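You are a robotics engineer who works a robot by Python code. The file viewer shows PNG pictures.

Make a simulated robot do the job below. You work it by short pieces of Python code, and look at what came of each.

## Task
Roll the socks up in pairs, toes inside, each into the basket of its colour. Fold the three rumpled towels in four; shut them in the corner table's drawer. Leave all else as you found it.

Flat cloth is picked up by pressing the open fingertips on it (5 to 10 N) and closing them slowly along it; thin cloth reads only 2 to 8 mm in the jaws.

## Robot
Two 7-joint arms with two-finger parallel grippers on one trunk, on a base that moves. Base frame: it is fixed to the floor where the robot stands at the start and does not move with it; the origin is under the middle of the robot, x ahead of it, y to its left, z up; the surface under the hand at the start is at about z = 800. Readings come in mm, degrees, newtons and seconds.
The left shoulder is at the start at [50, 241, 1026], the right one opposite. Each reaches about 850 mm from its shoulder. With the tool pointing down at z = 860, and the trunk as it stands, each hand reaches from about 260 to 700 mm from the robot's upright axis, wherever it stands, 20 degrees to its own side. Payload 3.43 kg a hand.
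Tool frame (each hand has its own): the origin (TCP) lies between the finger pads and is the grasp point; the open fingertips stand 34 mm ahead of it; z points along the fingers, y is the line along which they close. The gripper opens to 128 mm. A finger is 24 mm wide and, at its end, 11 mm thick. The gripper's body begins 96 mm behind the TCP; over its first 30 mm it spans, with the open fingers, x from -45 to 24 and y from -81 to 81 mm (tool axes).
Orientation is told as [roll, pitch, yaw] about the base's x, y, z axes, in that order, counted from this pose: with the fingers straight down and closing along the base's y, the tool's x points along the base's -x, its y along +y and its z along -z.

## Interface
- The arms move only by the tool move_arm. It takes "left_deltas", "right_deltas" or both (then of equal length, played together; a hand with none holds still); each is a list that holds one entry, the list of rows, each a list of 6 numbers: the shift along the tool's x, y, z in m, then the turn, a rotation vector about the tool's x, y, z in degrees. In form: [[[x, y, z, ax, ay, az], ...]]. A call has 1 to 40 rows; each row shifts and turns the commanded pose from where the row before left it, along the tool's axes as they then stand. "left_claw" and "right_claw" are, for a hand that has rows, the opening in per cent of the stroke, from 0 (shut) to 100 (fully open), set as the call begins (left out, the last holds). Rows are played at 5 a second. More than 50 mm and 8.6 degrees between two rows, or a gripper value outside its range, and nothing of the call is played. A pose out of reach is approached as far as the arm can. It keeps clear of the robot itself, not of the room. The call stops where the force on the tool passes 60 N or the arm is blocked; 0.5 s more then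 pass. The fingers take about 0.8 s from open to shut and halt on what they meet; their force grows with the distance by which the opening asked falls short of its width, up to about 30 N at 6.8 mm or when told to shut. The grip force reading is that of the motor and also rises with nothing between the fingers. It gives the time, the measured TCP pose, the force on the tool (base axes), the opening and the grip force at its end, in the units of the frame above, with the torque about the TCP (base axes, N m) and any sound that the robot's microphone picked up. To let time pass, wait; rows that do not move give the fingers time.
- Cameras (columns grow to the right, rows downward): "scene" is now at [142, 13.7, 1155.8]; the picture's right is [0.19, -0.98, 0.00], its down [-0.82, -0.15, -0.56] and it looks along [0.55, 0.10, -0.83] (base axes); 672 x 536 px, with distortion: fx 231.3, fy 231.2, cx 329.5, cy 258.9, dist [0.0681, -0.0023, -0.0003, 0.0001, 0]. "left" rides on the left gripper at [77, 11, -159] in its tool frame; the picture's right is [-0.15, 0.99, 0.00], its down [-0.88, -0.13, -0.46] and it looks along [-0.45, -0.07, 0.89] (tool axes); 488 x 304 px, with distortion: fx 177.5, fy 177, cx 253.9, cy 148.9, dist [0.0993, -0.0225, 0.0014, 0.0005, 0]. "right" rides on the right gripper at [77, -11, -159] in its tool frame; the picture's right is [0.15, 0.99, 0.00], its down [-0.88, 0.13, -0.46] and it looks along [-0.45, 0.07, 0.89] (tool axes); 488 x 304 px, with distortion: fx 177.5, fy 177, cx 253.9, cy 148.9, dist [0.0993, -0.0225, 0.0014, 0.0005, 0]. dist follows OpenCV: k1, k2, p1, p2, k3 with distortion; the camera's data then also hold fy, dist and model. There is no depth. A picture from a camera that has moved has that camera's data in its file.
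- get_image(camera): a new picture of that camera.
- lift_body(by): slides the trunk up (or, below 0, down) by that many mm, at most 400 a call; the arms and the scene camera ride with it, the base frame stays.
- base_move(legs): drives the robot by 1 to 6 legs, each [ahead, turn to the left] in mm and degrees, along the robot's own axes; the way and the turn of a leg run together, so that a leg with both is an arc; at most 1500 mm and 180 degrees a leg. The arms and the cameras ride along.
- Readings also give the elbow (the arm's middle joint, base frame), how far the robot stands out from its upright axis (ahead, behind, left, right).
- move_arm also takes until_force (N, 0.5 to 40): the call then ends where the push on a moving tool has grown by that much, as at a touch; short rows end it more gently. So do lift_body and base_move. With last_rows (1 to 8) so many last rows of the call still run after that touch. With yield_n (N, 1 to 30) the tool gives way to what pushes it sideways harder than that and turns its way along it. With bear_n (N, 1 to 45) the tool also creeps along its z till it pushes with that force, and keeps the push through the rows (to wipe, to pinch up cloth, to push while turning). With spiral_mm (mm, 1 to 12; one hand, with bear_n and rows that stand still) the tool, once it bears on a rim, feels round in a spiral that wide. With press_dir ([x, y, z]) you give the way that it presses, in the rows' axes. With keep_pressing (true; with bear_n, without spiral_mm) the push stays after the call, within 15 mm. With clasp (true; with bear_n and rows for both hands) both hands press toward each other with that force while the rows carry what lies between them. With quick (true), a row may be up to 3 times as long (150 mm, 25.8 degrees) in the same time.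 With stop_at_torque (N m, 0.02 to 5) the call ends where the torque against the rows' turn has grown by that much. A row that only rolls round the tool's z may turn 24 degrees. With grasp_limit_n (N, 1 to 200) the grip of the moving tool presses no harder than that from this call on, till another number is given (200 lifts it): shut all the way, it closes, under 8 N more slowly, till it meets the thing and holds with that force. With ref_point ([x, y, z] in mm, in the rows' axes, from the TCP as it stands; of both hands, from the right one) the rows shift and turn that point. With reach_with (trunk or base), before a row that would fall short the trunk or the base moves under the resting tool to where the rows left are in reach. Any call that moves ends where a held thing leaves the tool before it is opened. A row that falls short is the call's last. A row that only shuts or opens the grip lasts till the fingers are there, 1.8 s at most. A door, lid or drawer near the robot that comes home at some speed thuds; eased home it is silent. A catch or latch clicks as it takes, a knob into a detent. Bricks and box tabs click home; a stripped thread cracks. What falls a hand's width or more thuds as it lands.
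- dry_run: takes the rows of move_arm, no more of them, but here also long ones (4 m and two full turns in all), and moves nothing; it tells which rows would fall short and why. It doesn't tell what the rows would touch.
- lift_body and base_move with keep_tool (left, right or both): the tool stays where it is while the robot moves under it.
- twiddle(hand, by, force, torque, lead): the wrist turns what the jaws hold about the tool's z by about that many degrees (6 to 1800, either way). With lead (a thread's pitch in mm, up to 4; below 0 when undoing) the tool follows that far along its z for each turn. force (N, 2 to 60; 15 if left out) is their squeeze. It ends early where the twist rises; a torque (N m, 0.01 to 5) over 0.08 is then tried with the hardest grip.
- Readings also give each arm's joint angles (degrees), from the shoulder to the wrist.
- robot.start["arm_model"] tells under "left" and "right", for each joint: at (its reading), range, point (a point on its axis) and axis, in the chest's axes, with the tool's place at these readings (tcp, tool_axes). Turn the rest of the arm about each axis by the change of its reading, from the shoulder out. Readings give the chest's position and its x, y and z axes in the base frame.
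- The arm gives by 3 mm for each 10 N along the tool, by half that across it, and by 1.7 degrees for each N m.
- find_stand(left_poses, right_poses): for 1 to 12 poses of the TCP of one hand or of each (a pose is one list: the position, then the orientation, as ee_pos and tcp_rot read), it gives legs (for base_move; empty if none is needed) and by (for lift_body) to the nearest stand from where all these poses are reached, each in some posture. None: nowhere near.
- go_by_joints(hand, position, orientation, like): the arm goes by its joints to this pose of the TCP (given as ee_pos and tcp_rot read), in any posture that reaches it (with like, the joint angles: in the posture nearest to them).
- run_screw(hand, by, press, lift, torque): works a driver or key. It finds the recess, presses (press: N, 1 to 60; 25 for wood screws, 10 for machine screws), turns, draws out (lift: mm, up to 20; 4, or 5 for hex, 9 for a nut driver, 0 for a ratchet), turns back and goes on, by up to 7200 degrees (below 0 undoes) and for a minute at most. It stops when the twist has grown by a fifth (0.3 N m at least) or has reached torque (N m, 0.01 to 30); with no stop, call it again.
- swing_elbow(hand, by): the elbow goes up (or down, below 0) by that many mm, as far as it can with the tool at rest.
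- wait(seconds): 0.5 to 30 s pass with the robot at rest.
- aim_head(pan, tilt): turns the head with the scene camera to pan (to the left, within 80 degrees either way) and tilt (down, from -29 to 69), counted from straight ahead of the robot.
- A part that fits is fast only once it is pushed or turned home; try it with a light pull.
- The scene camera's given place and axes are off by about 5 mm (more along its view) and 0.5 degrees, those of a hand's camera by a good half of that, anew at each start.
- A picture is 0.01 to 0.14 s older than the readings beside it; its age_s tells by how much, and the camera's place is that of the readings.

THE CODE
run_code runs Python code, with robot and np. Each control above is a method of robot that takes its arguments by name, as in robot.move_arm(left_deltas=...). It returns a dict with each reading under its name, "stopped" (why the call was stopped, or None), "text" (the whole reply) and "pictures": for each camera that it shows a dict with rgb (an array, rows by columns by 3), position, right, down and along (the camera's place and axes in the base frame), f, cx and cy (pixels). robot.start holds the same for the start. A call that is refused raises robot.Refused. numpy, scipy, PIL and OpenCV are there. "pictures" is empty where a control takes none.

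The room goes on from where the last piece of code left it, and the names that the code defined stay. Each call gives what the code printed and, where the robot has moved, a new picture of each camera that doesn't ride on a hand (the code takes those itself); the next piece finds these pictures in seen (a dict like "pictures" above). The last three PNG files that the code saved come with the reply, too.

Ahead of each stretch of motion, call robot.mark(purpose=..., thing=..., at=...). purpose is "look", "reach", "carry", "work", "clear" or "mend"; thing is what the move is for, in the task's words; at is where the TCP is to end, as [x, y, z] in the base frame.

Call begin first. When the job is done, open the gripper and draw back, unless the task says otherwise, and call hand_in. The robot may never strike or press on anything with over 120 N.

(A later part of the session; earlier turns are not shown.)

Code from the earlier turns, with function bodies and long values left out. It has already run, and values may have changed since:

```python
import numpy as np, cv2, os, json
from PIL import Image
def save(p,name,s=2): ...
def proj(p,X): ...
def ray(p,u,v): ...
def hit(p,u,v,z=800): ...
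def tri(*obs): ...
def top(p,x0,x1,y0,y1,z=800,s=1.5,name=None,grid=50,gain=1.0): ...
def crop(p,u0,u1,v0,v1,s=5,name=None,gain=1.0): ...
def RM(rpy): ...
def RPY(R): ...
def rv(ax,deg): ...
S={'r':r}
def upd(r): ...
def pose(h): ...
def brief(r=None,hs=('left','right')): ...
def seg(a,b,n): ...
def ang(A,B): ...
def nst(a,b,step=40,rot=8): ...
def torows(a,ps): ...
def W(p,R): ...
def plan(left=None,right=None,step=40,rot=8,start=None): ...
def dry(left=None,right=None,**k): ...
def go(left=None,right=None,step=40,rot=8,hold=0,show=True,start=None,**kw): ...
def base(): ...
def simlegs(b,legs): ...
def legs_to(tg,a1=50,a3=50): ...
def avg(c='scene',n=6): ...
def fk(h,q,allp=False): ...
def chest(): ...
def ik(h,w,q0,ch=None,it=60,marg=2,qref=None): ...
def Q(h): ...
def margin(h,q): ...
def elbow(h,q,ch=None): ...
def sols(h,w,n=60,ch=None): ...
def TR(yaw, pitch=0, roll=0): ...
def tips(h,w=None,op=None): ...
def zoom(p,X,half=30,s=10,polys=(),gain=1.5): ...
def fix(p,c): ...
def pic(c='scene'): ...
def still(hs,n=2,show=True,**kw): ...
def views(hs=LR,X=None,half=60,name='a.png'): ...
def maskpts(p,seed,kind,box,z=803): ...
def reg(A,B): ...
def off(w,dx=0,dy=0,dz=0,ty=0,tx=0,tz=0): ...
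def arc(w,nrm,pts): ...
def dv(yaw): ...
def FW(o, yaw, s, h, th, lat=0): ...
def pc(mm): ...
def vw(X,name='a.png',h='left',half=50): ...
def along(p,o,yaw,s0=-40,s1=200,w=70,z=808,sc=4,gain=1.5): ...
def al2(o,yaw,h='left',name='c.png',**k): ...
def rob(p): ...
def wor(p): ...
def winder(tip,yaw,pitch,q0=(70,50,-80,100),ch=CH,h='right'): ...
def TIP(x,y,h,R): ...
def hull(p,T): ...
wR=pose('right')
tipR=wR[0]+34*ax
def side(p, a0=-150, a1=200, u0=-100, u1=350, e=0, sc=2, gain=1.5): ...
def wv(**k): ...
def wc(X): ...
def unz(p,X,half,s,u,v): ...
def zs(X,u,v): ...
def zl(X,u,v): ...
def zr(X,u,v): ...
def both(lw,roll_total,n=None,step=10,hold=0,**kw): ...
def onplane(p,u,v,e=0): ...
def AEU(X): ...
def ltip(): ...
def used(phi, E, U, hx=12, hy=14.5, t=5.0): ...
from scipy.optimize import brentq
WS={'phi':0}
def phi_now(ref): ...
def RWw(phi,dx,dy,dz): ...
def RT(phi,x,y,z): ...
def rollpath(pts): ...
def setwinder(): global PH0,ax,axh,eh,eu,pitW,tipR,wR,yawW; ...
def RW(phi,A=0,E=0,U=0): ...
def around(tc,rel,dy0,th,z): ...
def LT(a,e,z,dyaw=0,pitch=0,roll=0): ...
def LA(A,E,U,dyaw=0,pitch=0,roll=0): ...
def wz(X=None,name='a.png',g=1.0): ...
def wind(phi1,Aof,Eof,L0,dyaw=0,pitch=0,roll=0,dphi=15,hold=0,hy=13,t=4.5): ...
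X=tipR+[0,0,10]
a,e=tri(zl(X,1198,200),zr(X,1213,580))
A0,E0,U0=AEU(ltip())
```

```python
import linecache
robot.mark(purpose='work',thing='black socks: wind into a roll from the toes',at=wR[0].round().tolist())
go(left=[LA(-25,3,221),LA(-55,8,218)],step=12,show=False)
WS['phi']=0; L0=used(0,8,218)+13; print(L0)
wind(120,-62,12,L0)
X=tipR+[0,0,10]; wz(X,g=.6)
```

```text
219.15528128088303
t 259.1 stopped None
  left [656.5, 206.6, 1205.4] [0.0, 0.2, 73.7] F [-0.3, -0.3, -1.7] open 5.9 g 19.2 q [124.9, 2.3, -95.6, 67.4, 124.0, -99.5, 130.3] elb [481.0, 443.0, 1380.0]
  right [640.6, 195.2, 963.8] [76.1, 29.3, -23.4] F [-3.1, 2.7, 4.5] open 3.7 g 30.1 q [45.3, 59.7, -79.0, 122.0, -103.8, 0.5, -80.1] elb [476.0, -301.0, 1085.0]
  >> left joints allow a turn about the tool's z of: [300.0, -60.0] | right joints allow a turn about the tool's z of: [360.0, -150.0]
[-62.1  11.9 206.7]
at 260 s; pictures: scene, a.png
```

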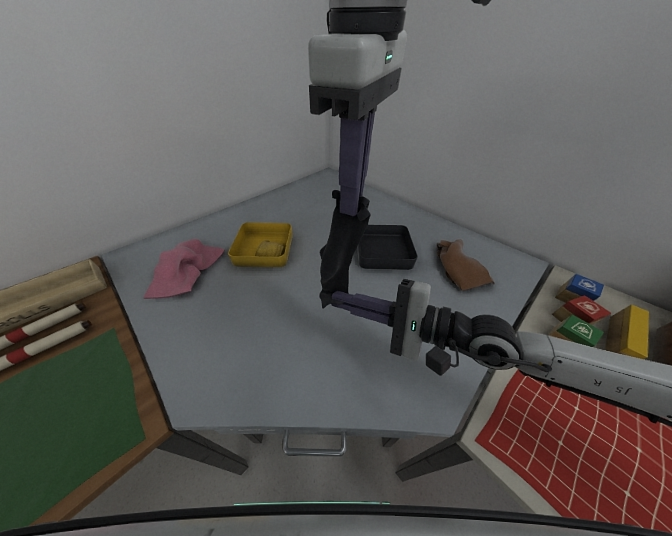

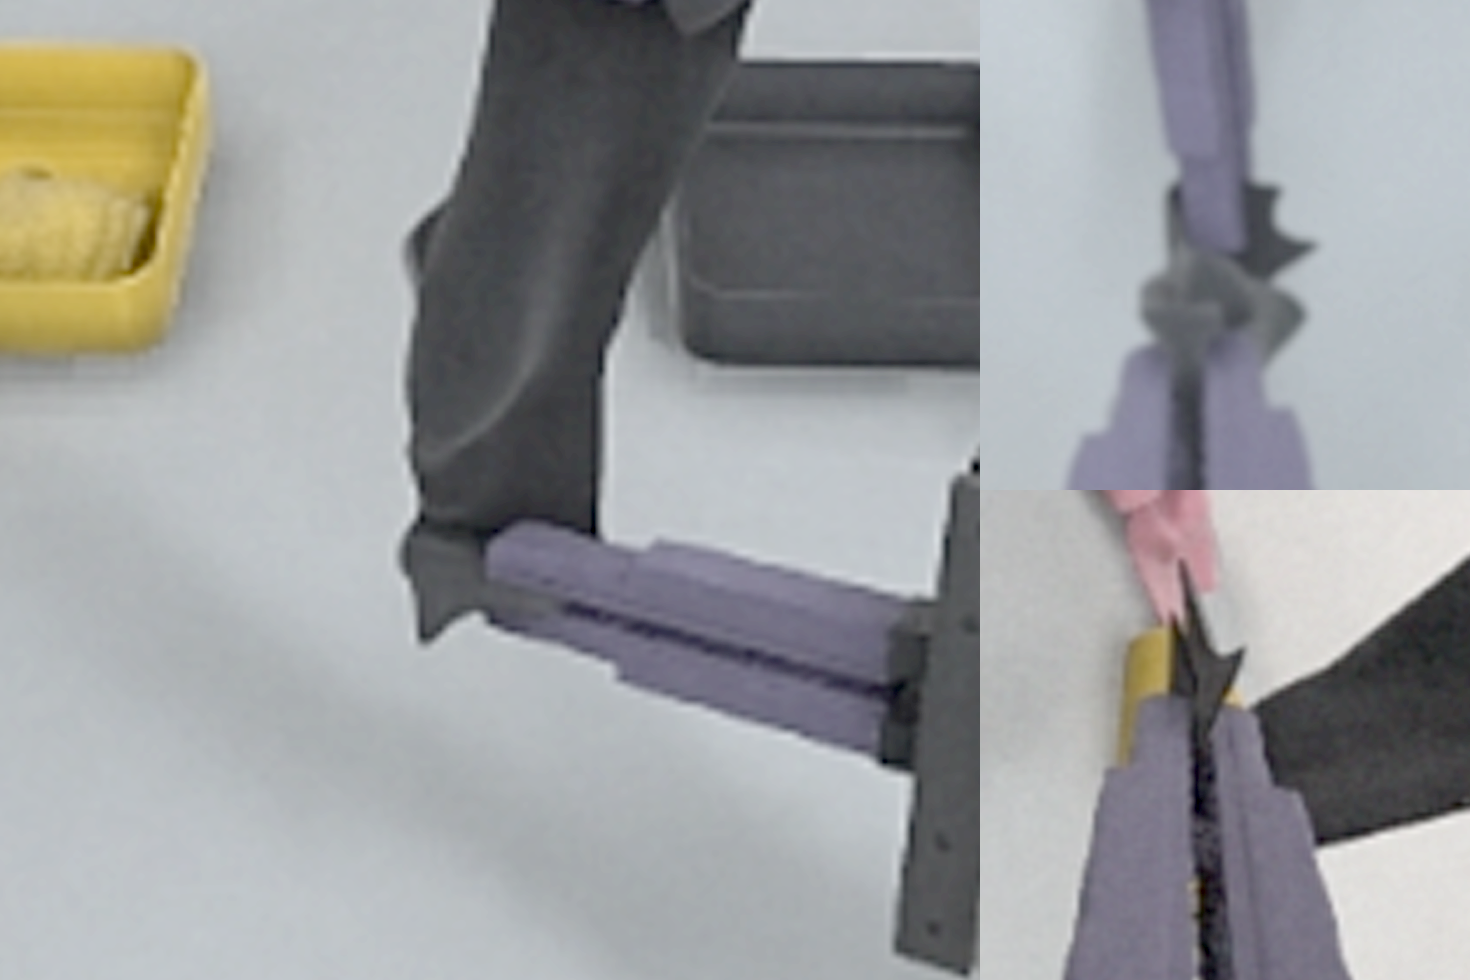

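```python
L0+=4
wind(300,-42,14,L0,pitch=-6)
wz(X,g=.6)
```

```text
t 262.5 stopped None
  left [662.7, 217.4, 1147.9] [0.0, 5.7, 73.5] F [-1.0, -0.7, -1.4] open 5.9 g 18.7 q [117.9, 8.9, -96.2, 76.2, 121.4, -91.3, 131.1] elb [493.0, 481.0, 1347.0]
  right [640.3, 195.1, 963.1] [-76.2, -29.5, 156.8] F [-4.4, 2.3, 4.8] open 3.7 g 29.4 q [45.8, 59.7, -79.8, 121.8, -14.9, 0.3, 11.2] elb [476.0, -301.0, 1086.0]
  >> left joints allow a turn about the tool's z of: [310.0, -60.0] | right joints allow a turn about the tool's z of: [340.0, -330.0]
[-41.5  14.8 152.5]
at 263 s; pictures: scene, a.png
```

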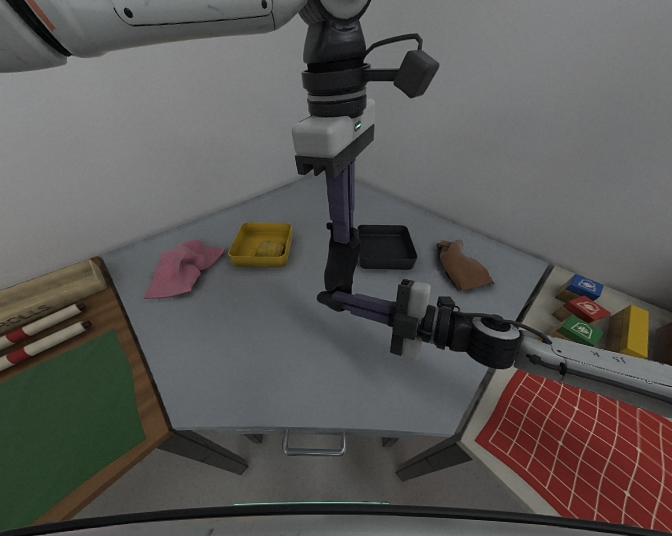

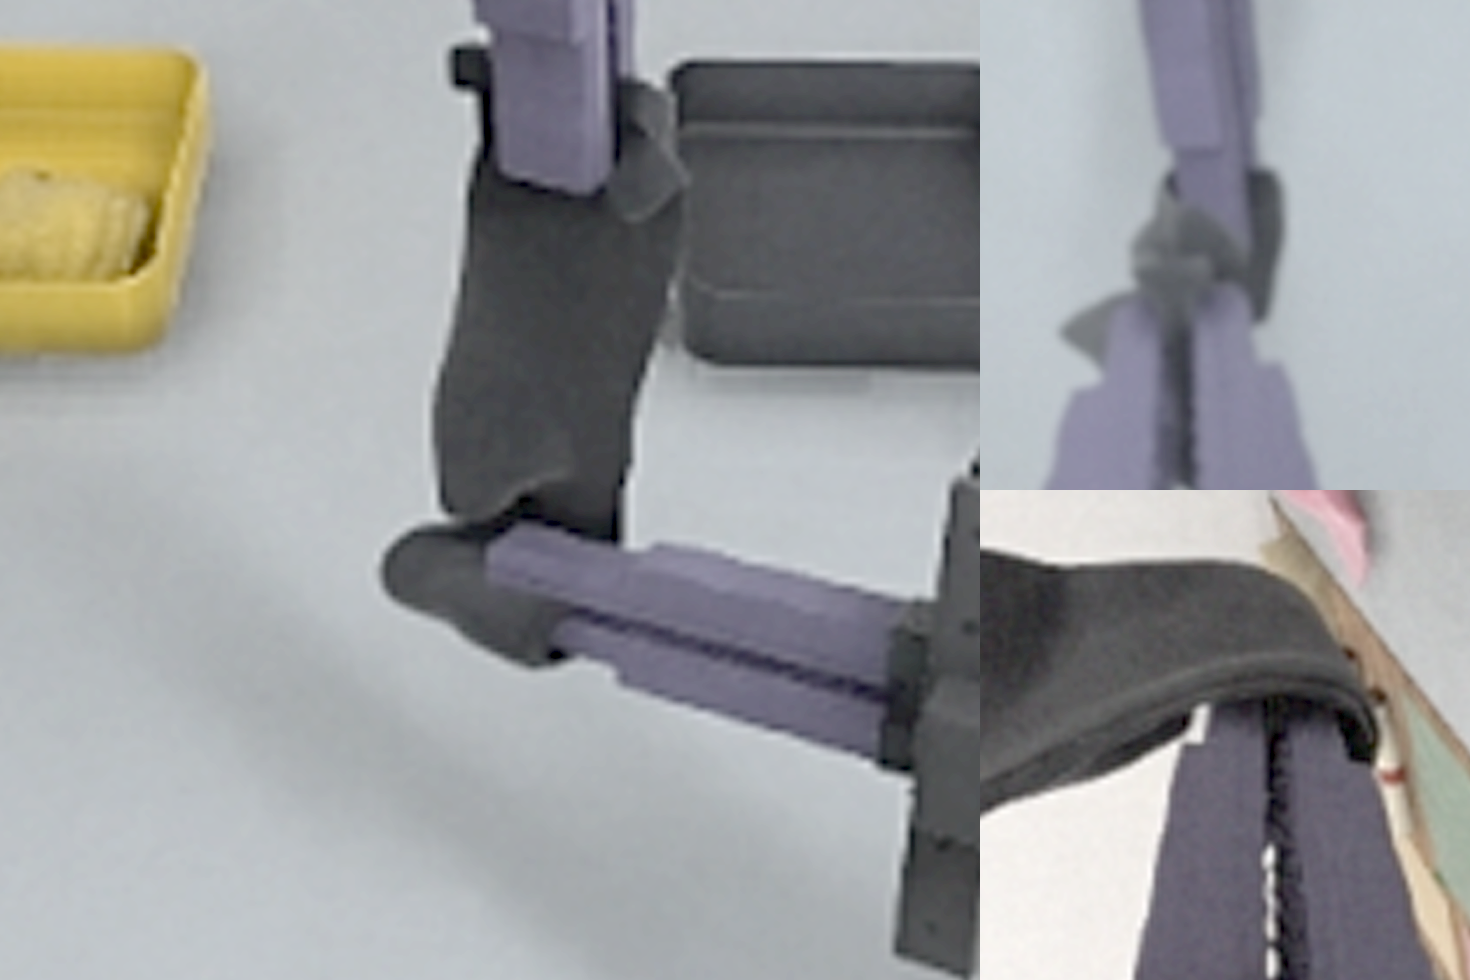

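```python
Ly=used(0,8,204)+19
Uy=brentq(lambda u:used(450,16,u,hy=13,t=4.5)-Ly,25,400); ph=brentq(lambda p:used(p,16,Uy,hy=13,t=4.5)-(L0-1),400,600); print(Ly,Uy,ph)
wind(round(ph),-10,16,L0-1,pitch=-12)
wz(X,g=.6)
```

```text
211.16659439142902 88.91023446683896 490.7881963521163
t 268.9 stopped None
  left [669.2, 237.5, 1078.5] [-0.1, 11.9, 73.6] F [-0.2, -1.9, -0.9] open 5.9 g 18.3 q [109.1, 16.3, -97.6, 83.1, 117.6, -82.6, 129.1] elb [500.0, 523.0, 1302.1]
  right [641.0, 195.4, 964.5] [74.1, 40.3, -27.0] F [-3.8, 3.4, 6.4] open 3.7 g 30.0 q [44.1, 59.4, -77.8, 121.9, 86.0, -1.0, 101.2] elb [474.0, -300.0, 1083.0]
  >> left joints allow a turn about the tool's z of: [300.0, -70.0] | right joints allow a turn about the tool's z of: [150.0, -360.0]
[-9.9 15.4 88.8]
at 269 s; pictures: scene, a.png
```

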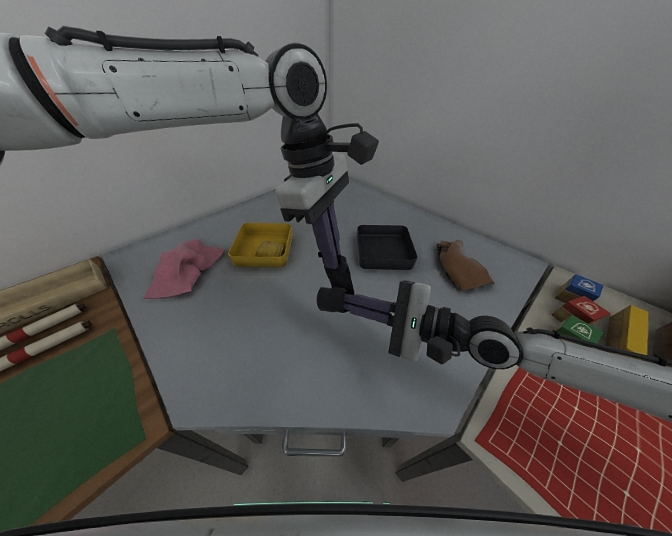

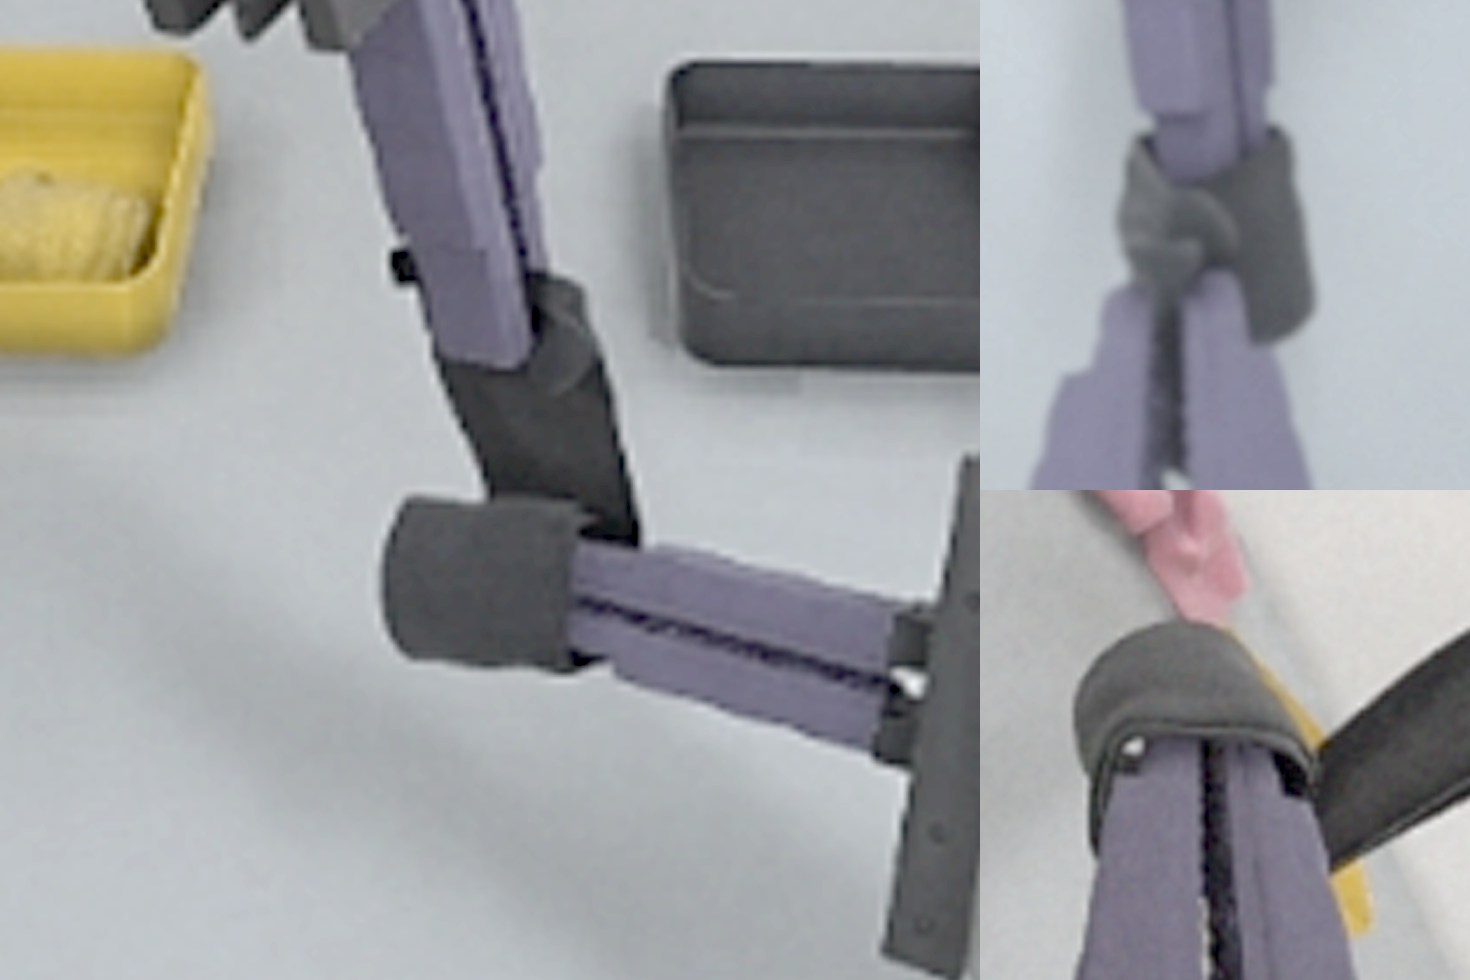

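```python
P=-12
both([LA(-5,7,68,0,P),LA(-1,-5,52,0,P),LA(1,-17,40,0,P),LA(2,-29,30,0,P)],12,step=10); WS['phi']+=12
wz(X,g=.6)
```

```text
t 271.8 stopped None
  left [626.9, 248.9, 1019.7] [0.0, 12.1, 73.1] F [2.3, -2.6, 0.5] open 6.2 g 19.5 q [106.5, 22.5, -101.9, 97.9, 113.1, -74.0, 134.6] elb [490.0, 554.0, 1284.0]
  right [639.6, 195.7, 962.8] [70.1, 51.3, -32.0] F [-6.4, 4.6, 2.3] open 3.7 g 30.5 q [40.7, 59.0, -73.6, 122.0, 88.1, -3.3, 109.7] elb [469.0, -300.0, 1074.0]
  >> left joints allow a turn about the tool's z of: [310.0, -70.0] | right joints allow a turn about the tool's z of: [130.0, -360.0]
at 273 s; pictures: scene, a.png
```

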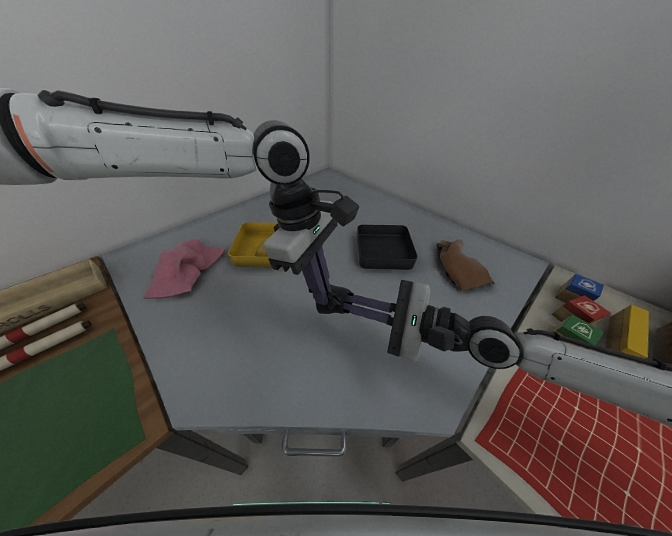

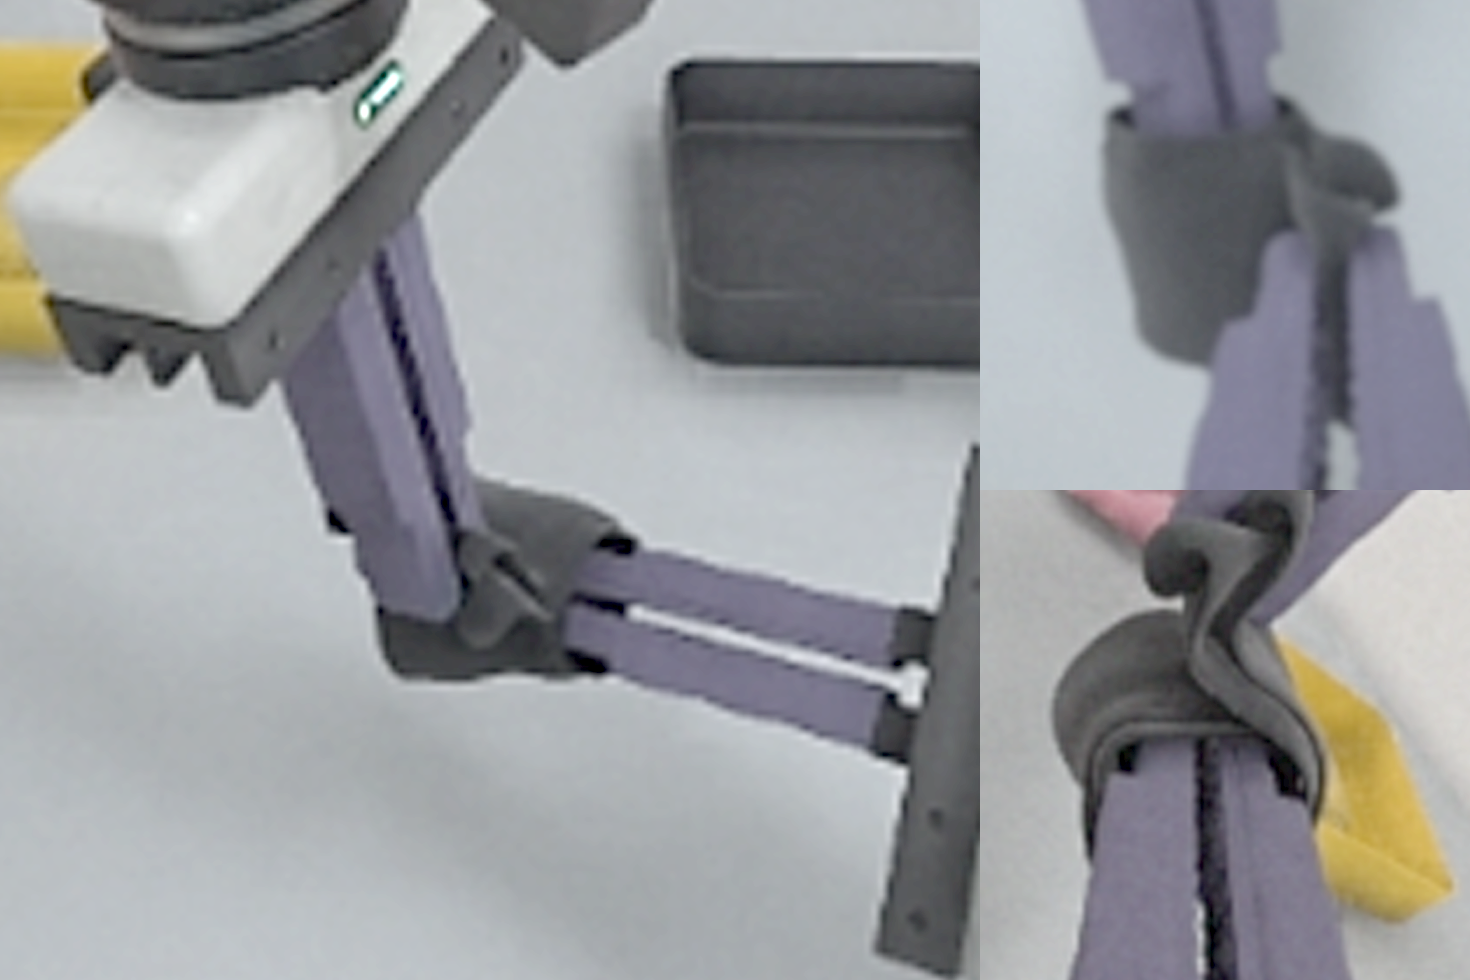

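```python
r=upd(robot.move_arm(right_deltas=[[[0,0,0,0,0,-10]]*2])); WS['phi']-=20; brief()
go(left=[LA(2,-34,33,0,P),LA(2,-39,38,0,P),LA(2,-42,50,0,P),LA(5,-38,64,0,P)],step=8,left_claw=pc(24),grasp_limit_n=200,show=False)
go(left=[LA(19,-8,52,0,P)],step=14,left_claw=pc(84),hold=1)
wz(X,g=.6); print(WS)
```

```text
t 274.3 stopped None
  left [626.0, 249.3, 1019.6] [0.3, 12.1, 73.1] F [0.0, -0.6, 0.3] open 5.9 g 18.1 q [106.4, 22.4, -102.0, 97.8, 113.2, -74.2, 134.6] elb [490.0, 554.0, 1284.0]
  right [640.9, 195.1, 962.5] [75.7, 32.0, -24.2] F [-4.2, 3.3, 3.7] open 3.7 g 30.3 q [46.1, 59.6, -80.4, 121.7, 71.6, 0.3, 107.4] elb [477.0, -300.0, 1087.0]
  >> right joints allow a turn about the tool's z of: [150.0, -360.0]
t 277.2 stopped None
  left [652.5, 264.4, 1036.7] [0.4, 12.1, 73.7] F [0.5, 1.2, 1.2] open 84.0 g 0.2 q [106.2, 22.4, -100.2, 91.3, 114.4, -78.3, 129.7] elb [490.0, 554.0, 1284.0]
  >> left joints allow a turn about the tool's z of: [300.0, -70.0]
{'phi': 483}
at 277 s; pictures: scene, a.png
```

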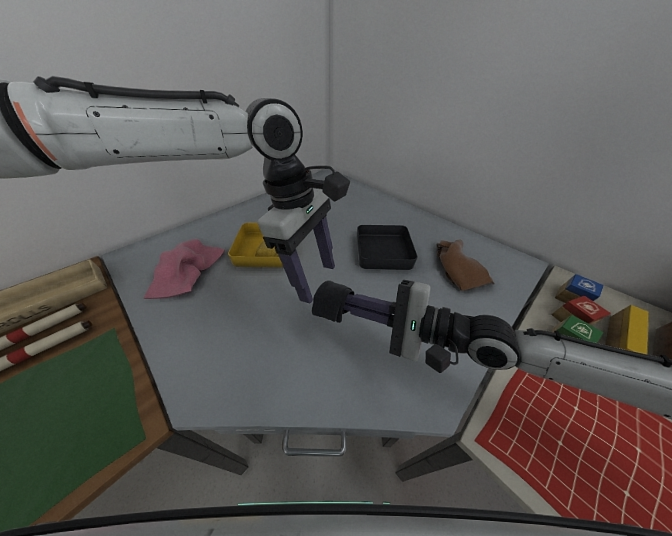

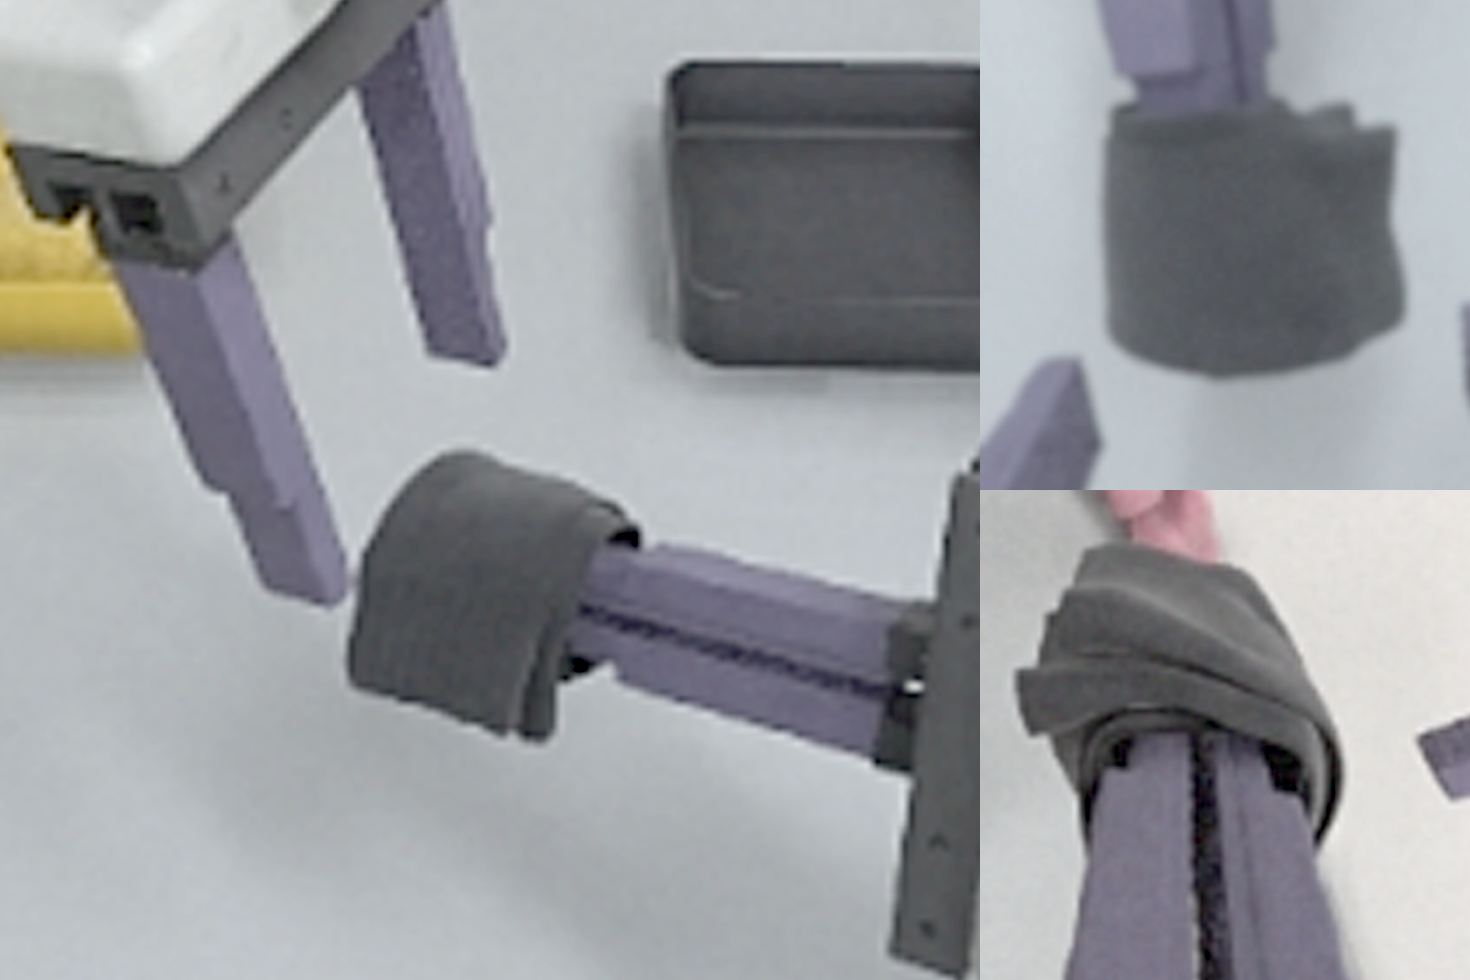

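```python
for nm,o in {'outer in':[zs(X,515,738),zl(X,1393,128),zr(X,1016,670)],'inner in':[zs(X,548,742),zl(X,1350,105),zr(X,1027,735)],'outer out':[zs(X,352,690),zl(X,1402,322),zr(X,1085,548)]}.items():
    a,e=tri(*o); print(nm,AEU(a),e)
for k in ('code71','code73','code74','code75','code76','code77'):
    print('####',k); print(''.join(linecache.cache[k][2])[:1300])
```

```text
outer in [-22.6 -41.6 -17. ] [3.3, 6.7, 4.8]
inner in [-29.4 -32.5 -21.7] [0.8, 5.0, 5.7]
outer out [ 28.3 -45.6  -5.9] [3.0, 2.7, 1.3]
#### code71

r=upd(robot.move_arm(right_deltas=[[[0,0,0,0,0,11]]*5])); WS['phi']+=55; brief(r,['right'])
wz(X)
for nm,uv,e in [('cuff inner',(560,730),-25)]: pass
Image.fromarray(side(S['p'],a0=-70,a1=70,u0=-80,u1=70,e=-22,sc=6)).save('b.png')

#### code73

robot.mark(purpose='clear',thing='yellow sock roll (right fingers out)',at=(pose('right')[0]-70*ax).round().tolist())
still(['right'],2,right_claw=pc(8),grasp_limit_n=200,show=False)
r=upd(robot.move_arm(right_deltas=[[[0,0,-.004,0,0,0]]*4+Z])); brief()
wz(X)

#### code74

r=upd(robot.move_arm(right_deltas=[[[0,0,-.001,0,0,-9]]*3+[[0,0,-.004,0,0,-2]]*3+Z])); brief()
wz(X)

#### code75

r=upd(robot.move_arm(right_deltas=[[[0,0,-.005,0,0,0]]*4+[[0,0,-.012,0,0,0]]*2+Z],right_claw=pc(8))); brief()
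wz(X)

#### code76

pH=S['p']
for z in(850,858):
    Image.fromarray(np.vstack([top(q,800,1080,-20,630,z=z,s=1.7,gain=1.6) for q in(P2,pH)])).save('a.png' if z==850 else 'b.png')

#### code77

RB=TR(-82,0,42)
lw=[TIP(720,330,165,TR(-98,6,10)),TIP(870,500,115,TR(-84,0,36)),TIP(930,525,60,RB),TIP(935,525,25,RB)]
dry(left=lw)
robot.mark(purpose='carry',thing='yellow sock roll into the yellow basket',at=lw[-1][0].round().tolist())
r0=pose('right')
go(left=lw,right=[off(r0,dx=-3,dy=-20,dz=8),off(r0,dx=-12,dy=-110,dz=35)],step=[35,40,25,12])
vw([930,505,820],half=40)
at 277 s; pictures: none, as the robot has not moved
```

```python
robot.mark(purpose='reach',thing='black sock roll',at=LA(17,0,-23,0,P)[0].round().tolist())
go(left=[LA(17,-10,30,0,P),LA(17,-10,-22,0,P)],step=13,left_claw=pc(92),show=False)
q=pic('left'); qs=pic('scene')
go(left=[LA(17,0,-23,0,P)],step=5,left_claw=0,grasp_limit_n=14,hold=5)
wz(X,g=.6); Image.fromarray((255*(np.hstack([zoom(qs,X,49,7),zoom(q,X,49,7)])/255)**.6).astype(np.uint8)).save('b.png')
```

```text
t 280.7 stopped None
  left [655.3, 244.7, 964.5] [-0.2, 12.2, 73.5] F [0.6, 0.8, -0.4] open 60.1 g 0.3 q [99.9, 19.1, -104.5, 91.0, 108.5, -70.4, 131.2] elb [505.0, 539.0, 1250.0]
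  >> left joints allow a turn about the tool's z of: [300.0, -70.0]
at 281 s; pictures: scene, a.png, b.png
```

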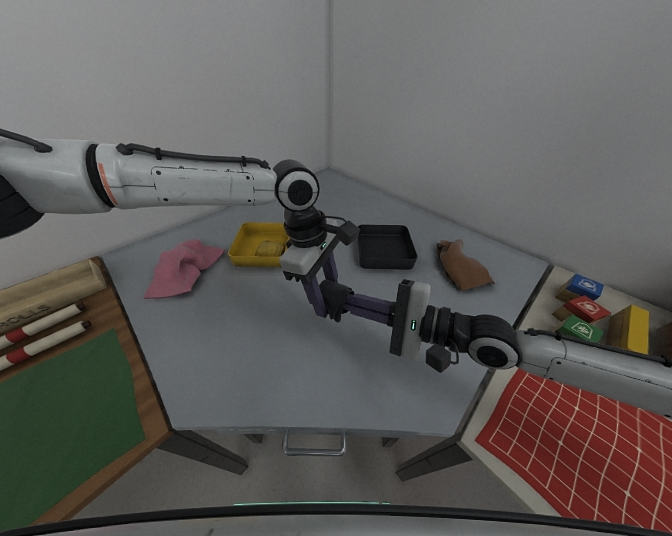

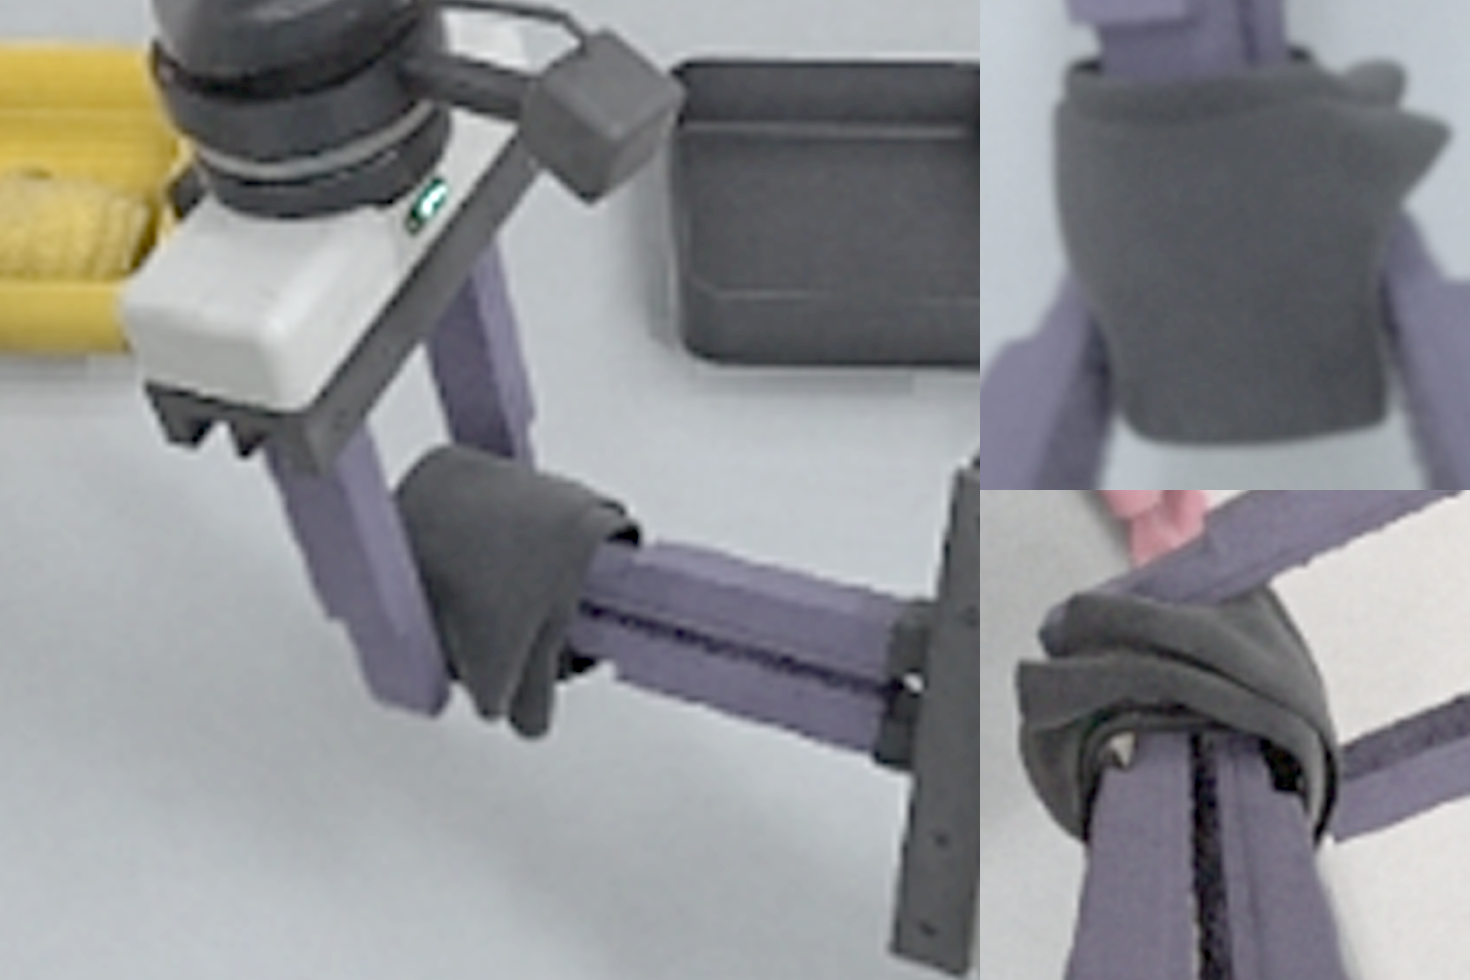

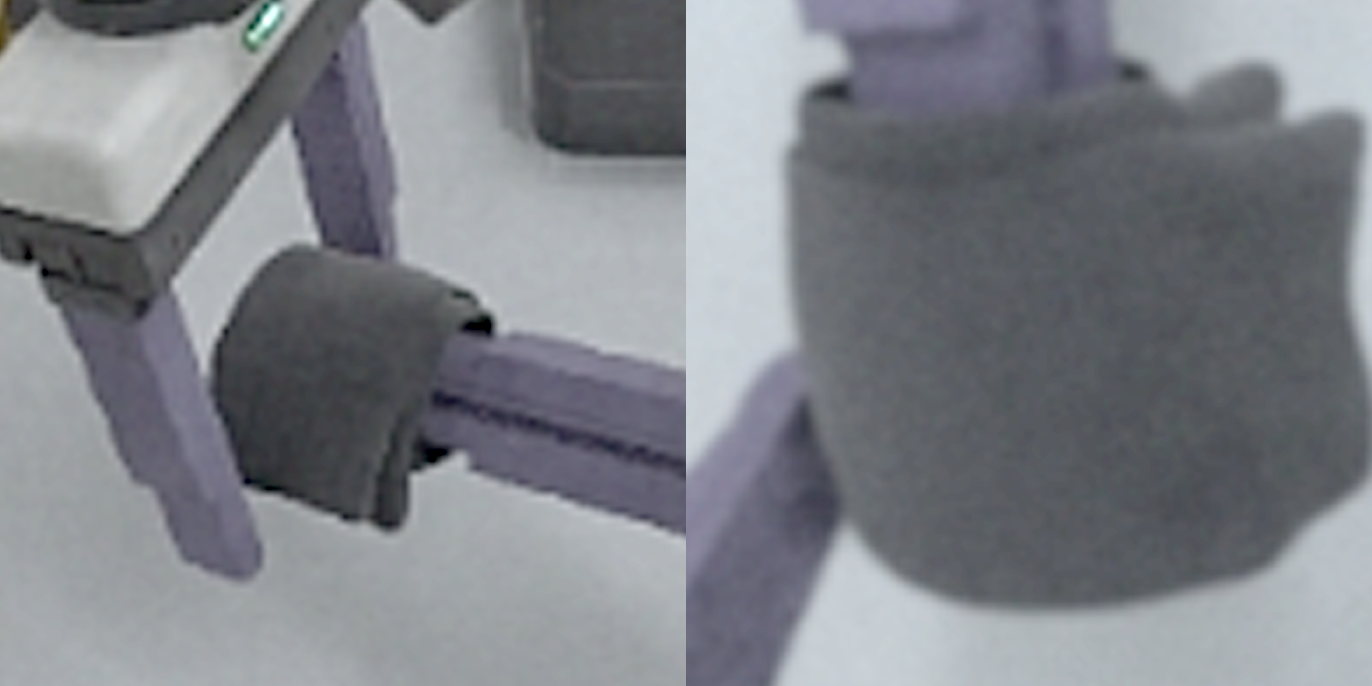

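```python
still(['left'],6,left_claw=0,grasp_limit_n=14)
wz(X,g=.6)
```

```text
t 282.8 stopped None
  left [656.1, 247.2, 963.6] [0.0, 12.1, 73.5] F [-0.3, 5.9, 0.7] open 34.1 g 6.0 q [100.6, 18.9, -105.8, 90.7, 109.5, -69.7, 130.5] elb [505.0, 538.0, 1255.0]
  >> left joints allow a turn about the tool's z of: [300.0, -70.0]
at 284 s; pictures: scene, a.png
```

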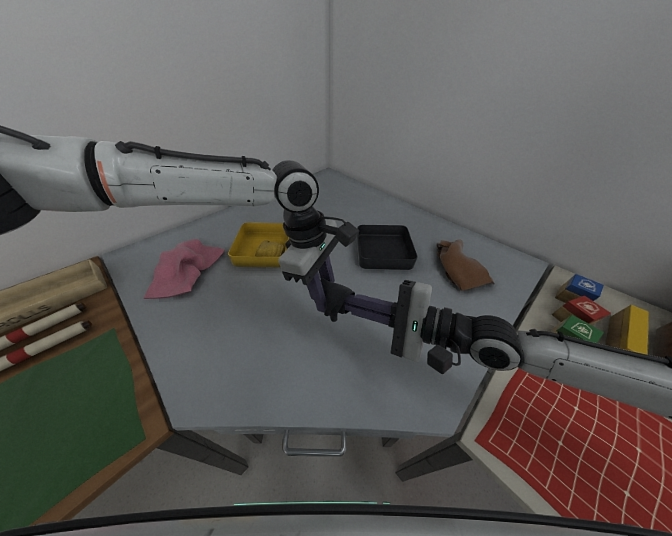

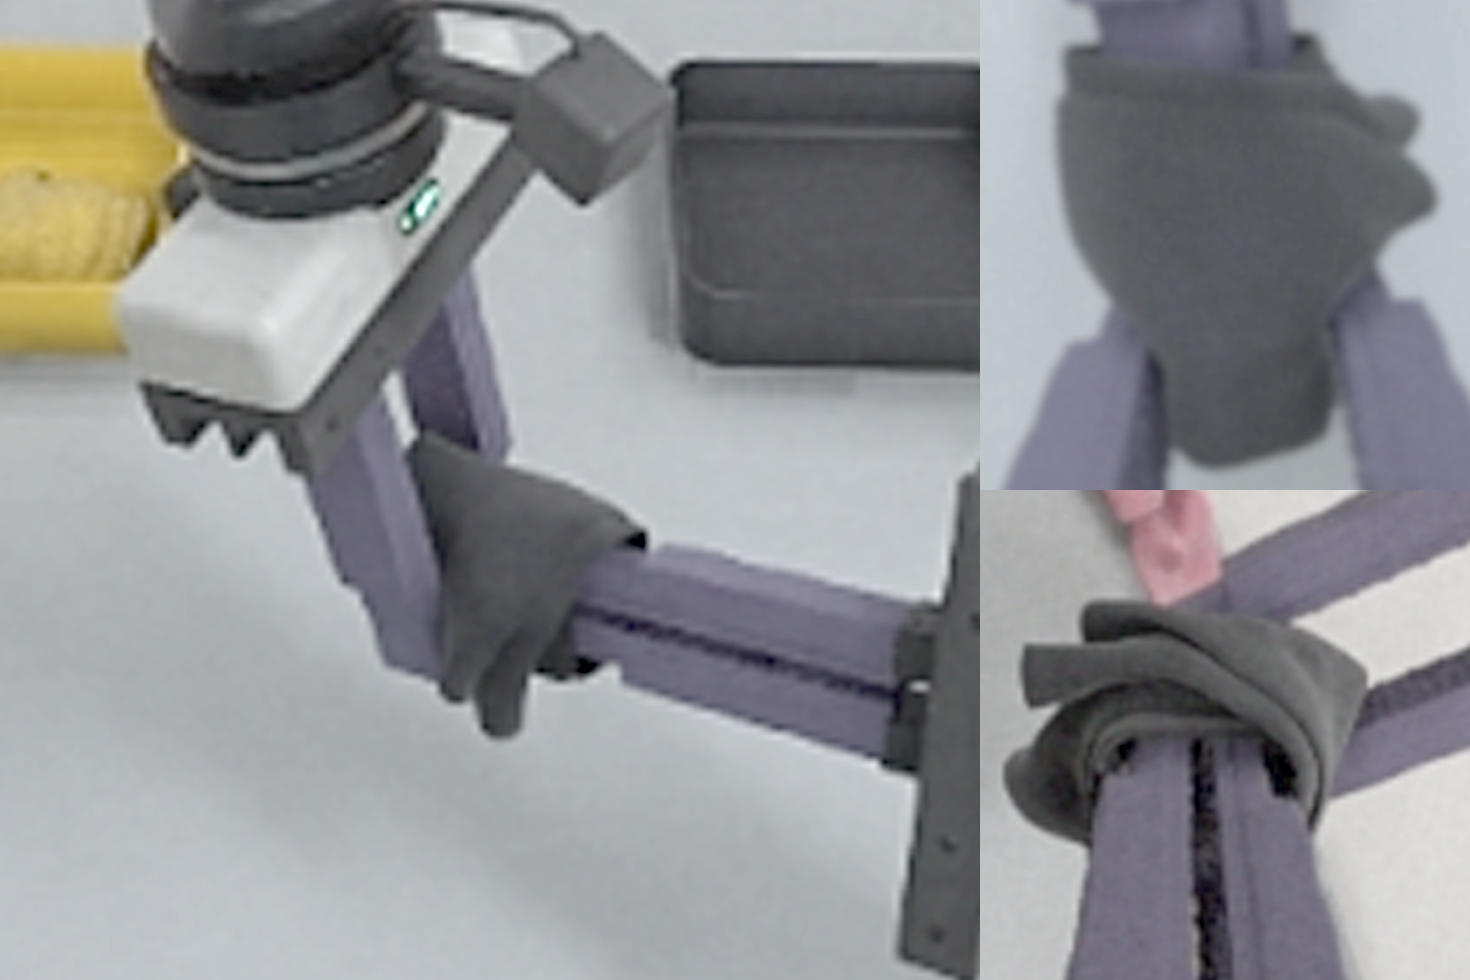

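```python
r=upd(robot.move_arm(left_deltas=[[[0,0,0,0,0,0]]],left_claw=0,grasp_limit_n=15)); brief()
wz(X,g=.6); print(AEU(ltip()))
```

```text
t 284.9 stopped None
  left [655.9, 248.1, 963.0] [-0.2, 11.6, 73.5] F [0.9, 7.3, 1.2] open 21.4 g 11.8 q [100.8, 19.0, -106.0, 91.2, 109.0, -69.6, 131.0] elb [505.0, 539.0, 1255.0]
  right [640.1, 192.7, 963.2] [75.7, 32.0, -24.3] F [-4.8, -3.8, 4.8] open 3.7 g 29.8 q [46.3, 60.2, -80.5, 122.1, 71.6, 0.5, 107.5] elb [476.0, -302.0, 1089.0]
  >> left joints allow a turn about the tool's z of: [300.0, -70.0]
[ 20.7  -0.4 -22.7]
at 285 s; pictures: scene, a.png
```

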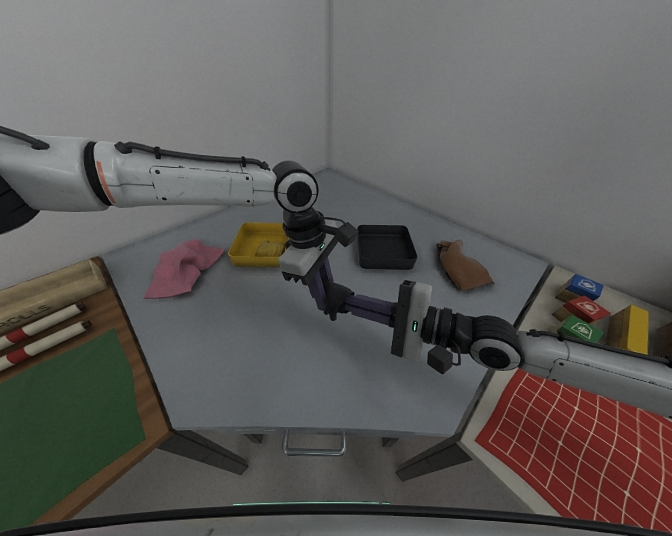

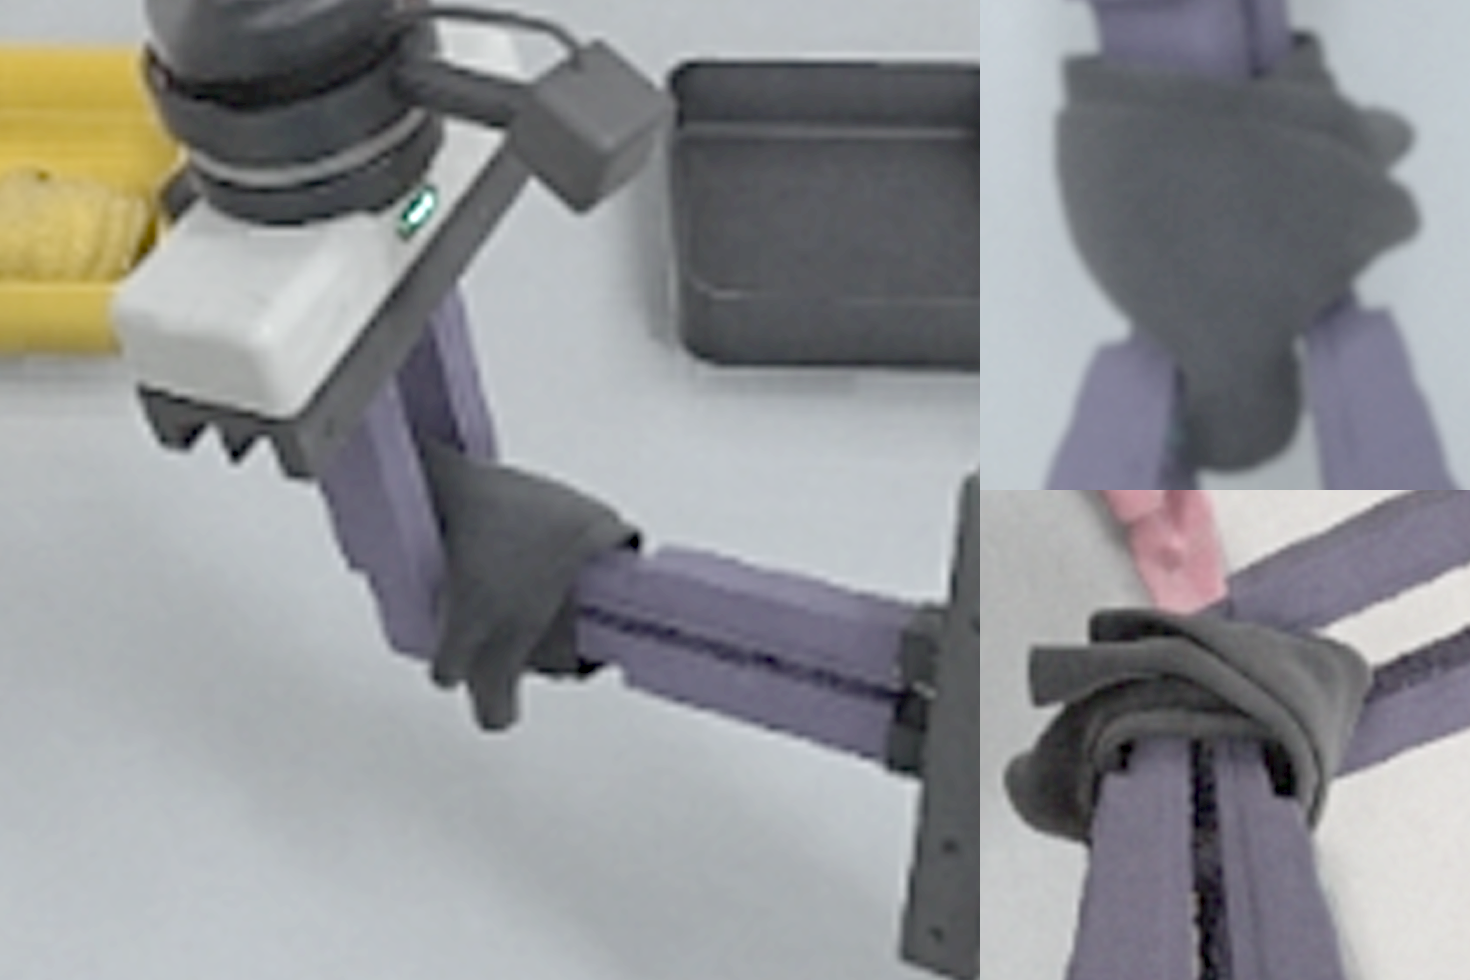

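```python
r=upd(robot.move_arm(left_deltas=[[[0,0,0,0,0,0]]],left_claw=0,grasp_limit_n=22)); brief()
wz(X,g=.6); print(AEU(ltip()))
```

```text
t 285.9 stopped None
  left [656.5, 248.1, 962.8] [0.0, 11.9, 73.7] F [0.8, 8.4, 0.8] open 17.7 g 16.3 q [100.5, 19.0, -105.8, 90.8, 109.2, -69.7, 130.8] elb [505.0, 539.0, 1254.0]
  right [640.2, 192.4, 963.3] [75.7, 32.0, -24.4] F [-4.3, -4.8, 4.4] open 3.7 g 30.0 q [46.2, 60.2, -80.5, 122.1, 71.6, 0.5, 107.5] elb [476.0, -302.0, 1089.0]
  >> left joints allow a turn about the tool's z of: [300.0, -70.0]
[ 20.7   0.1 -22.9]
at 287 s; pictures: scene, a.png
```

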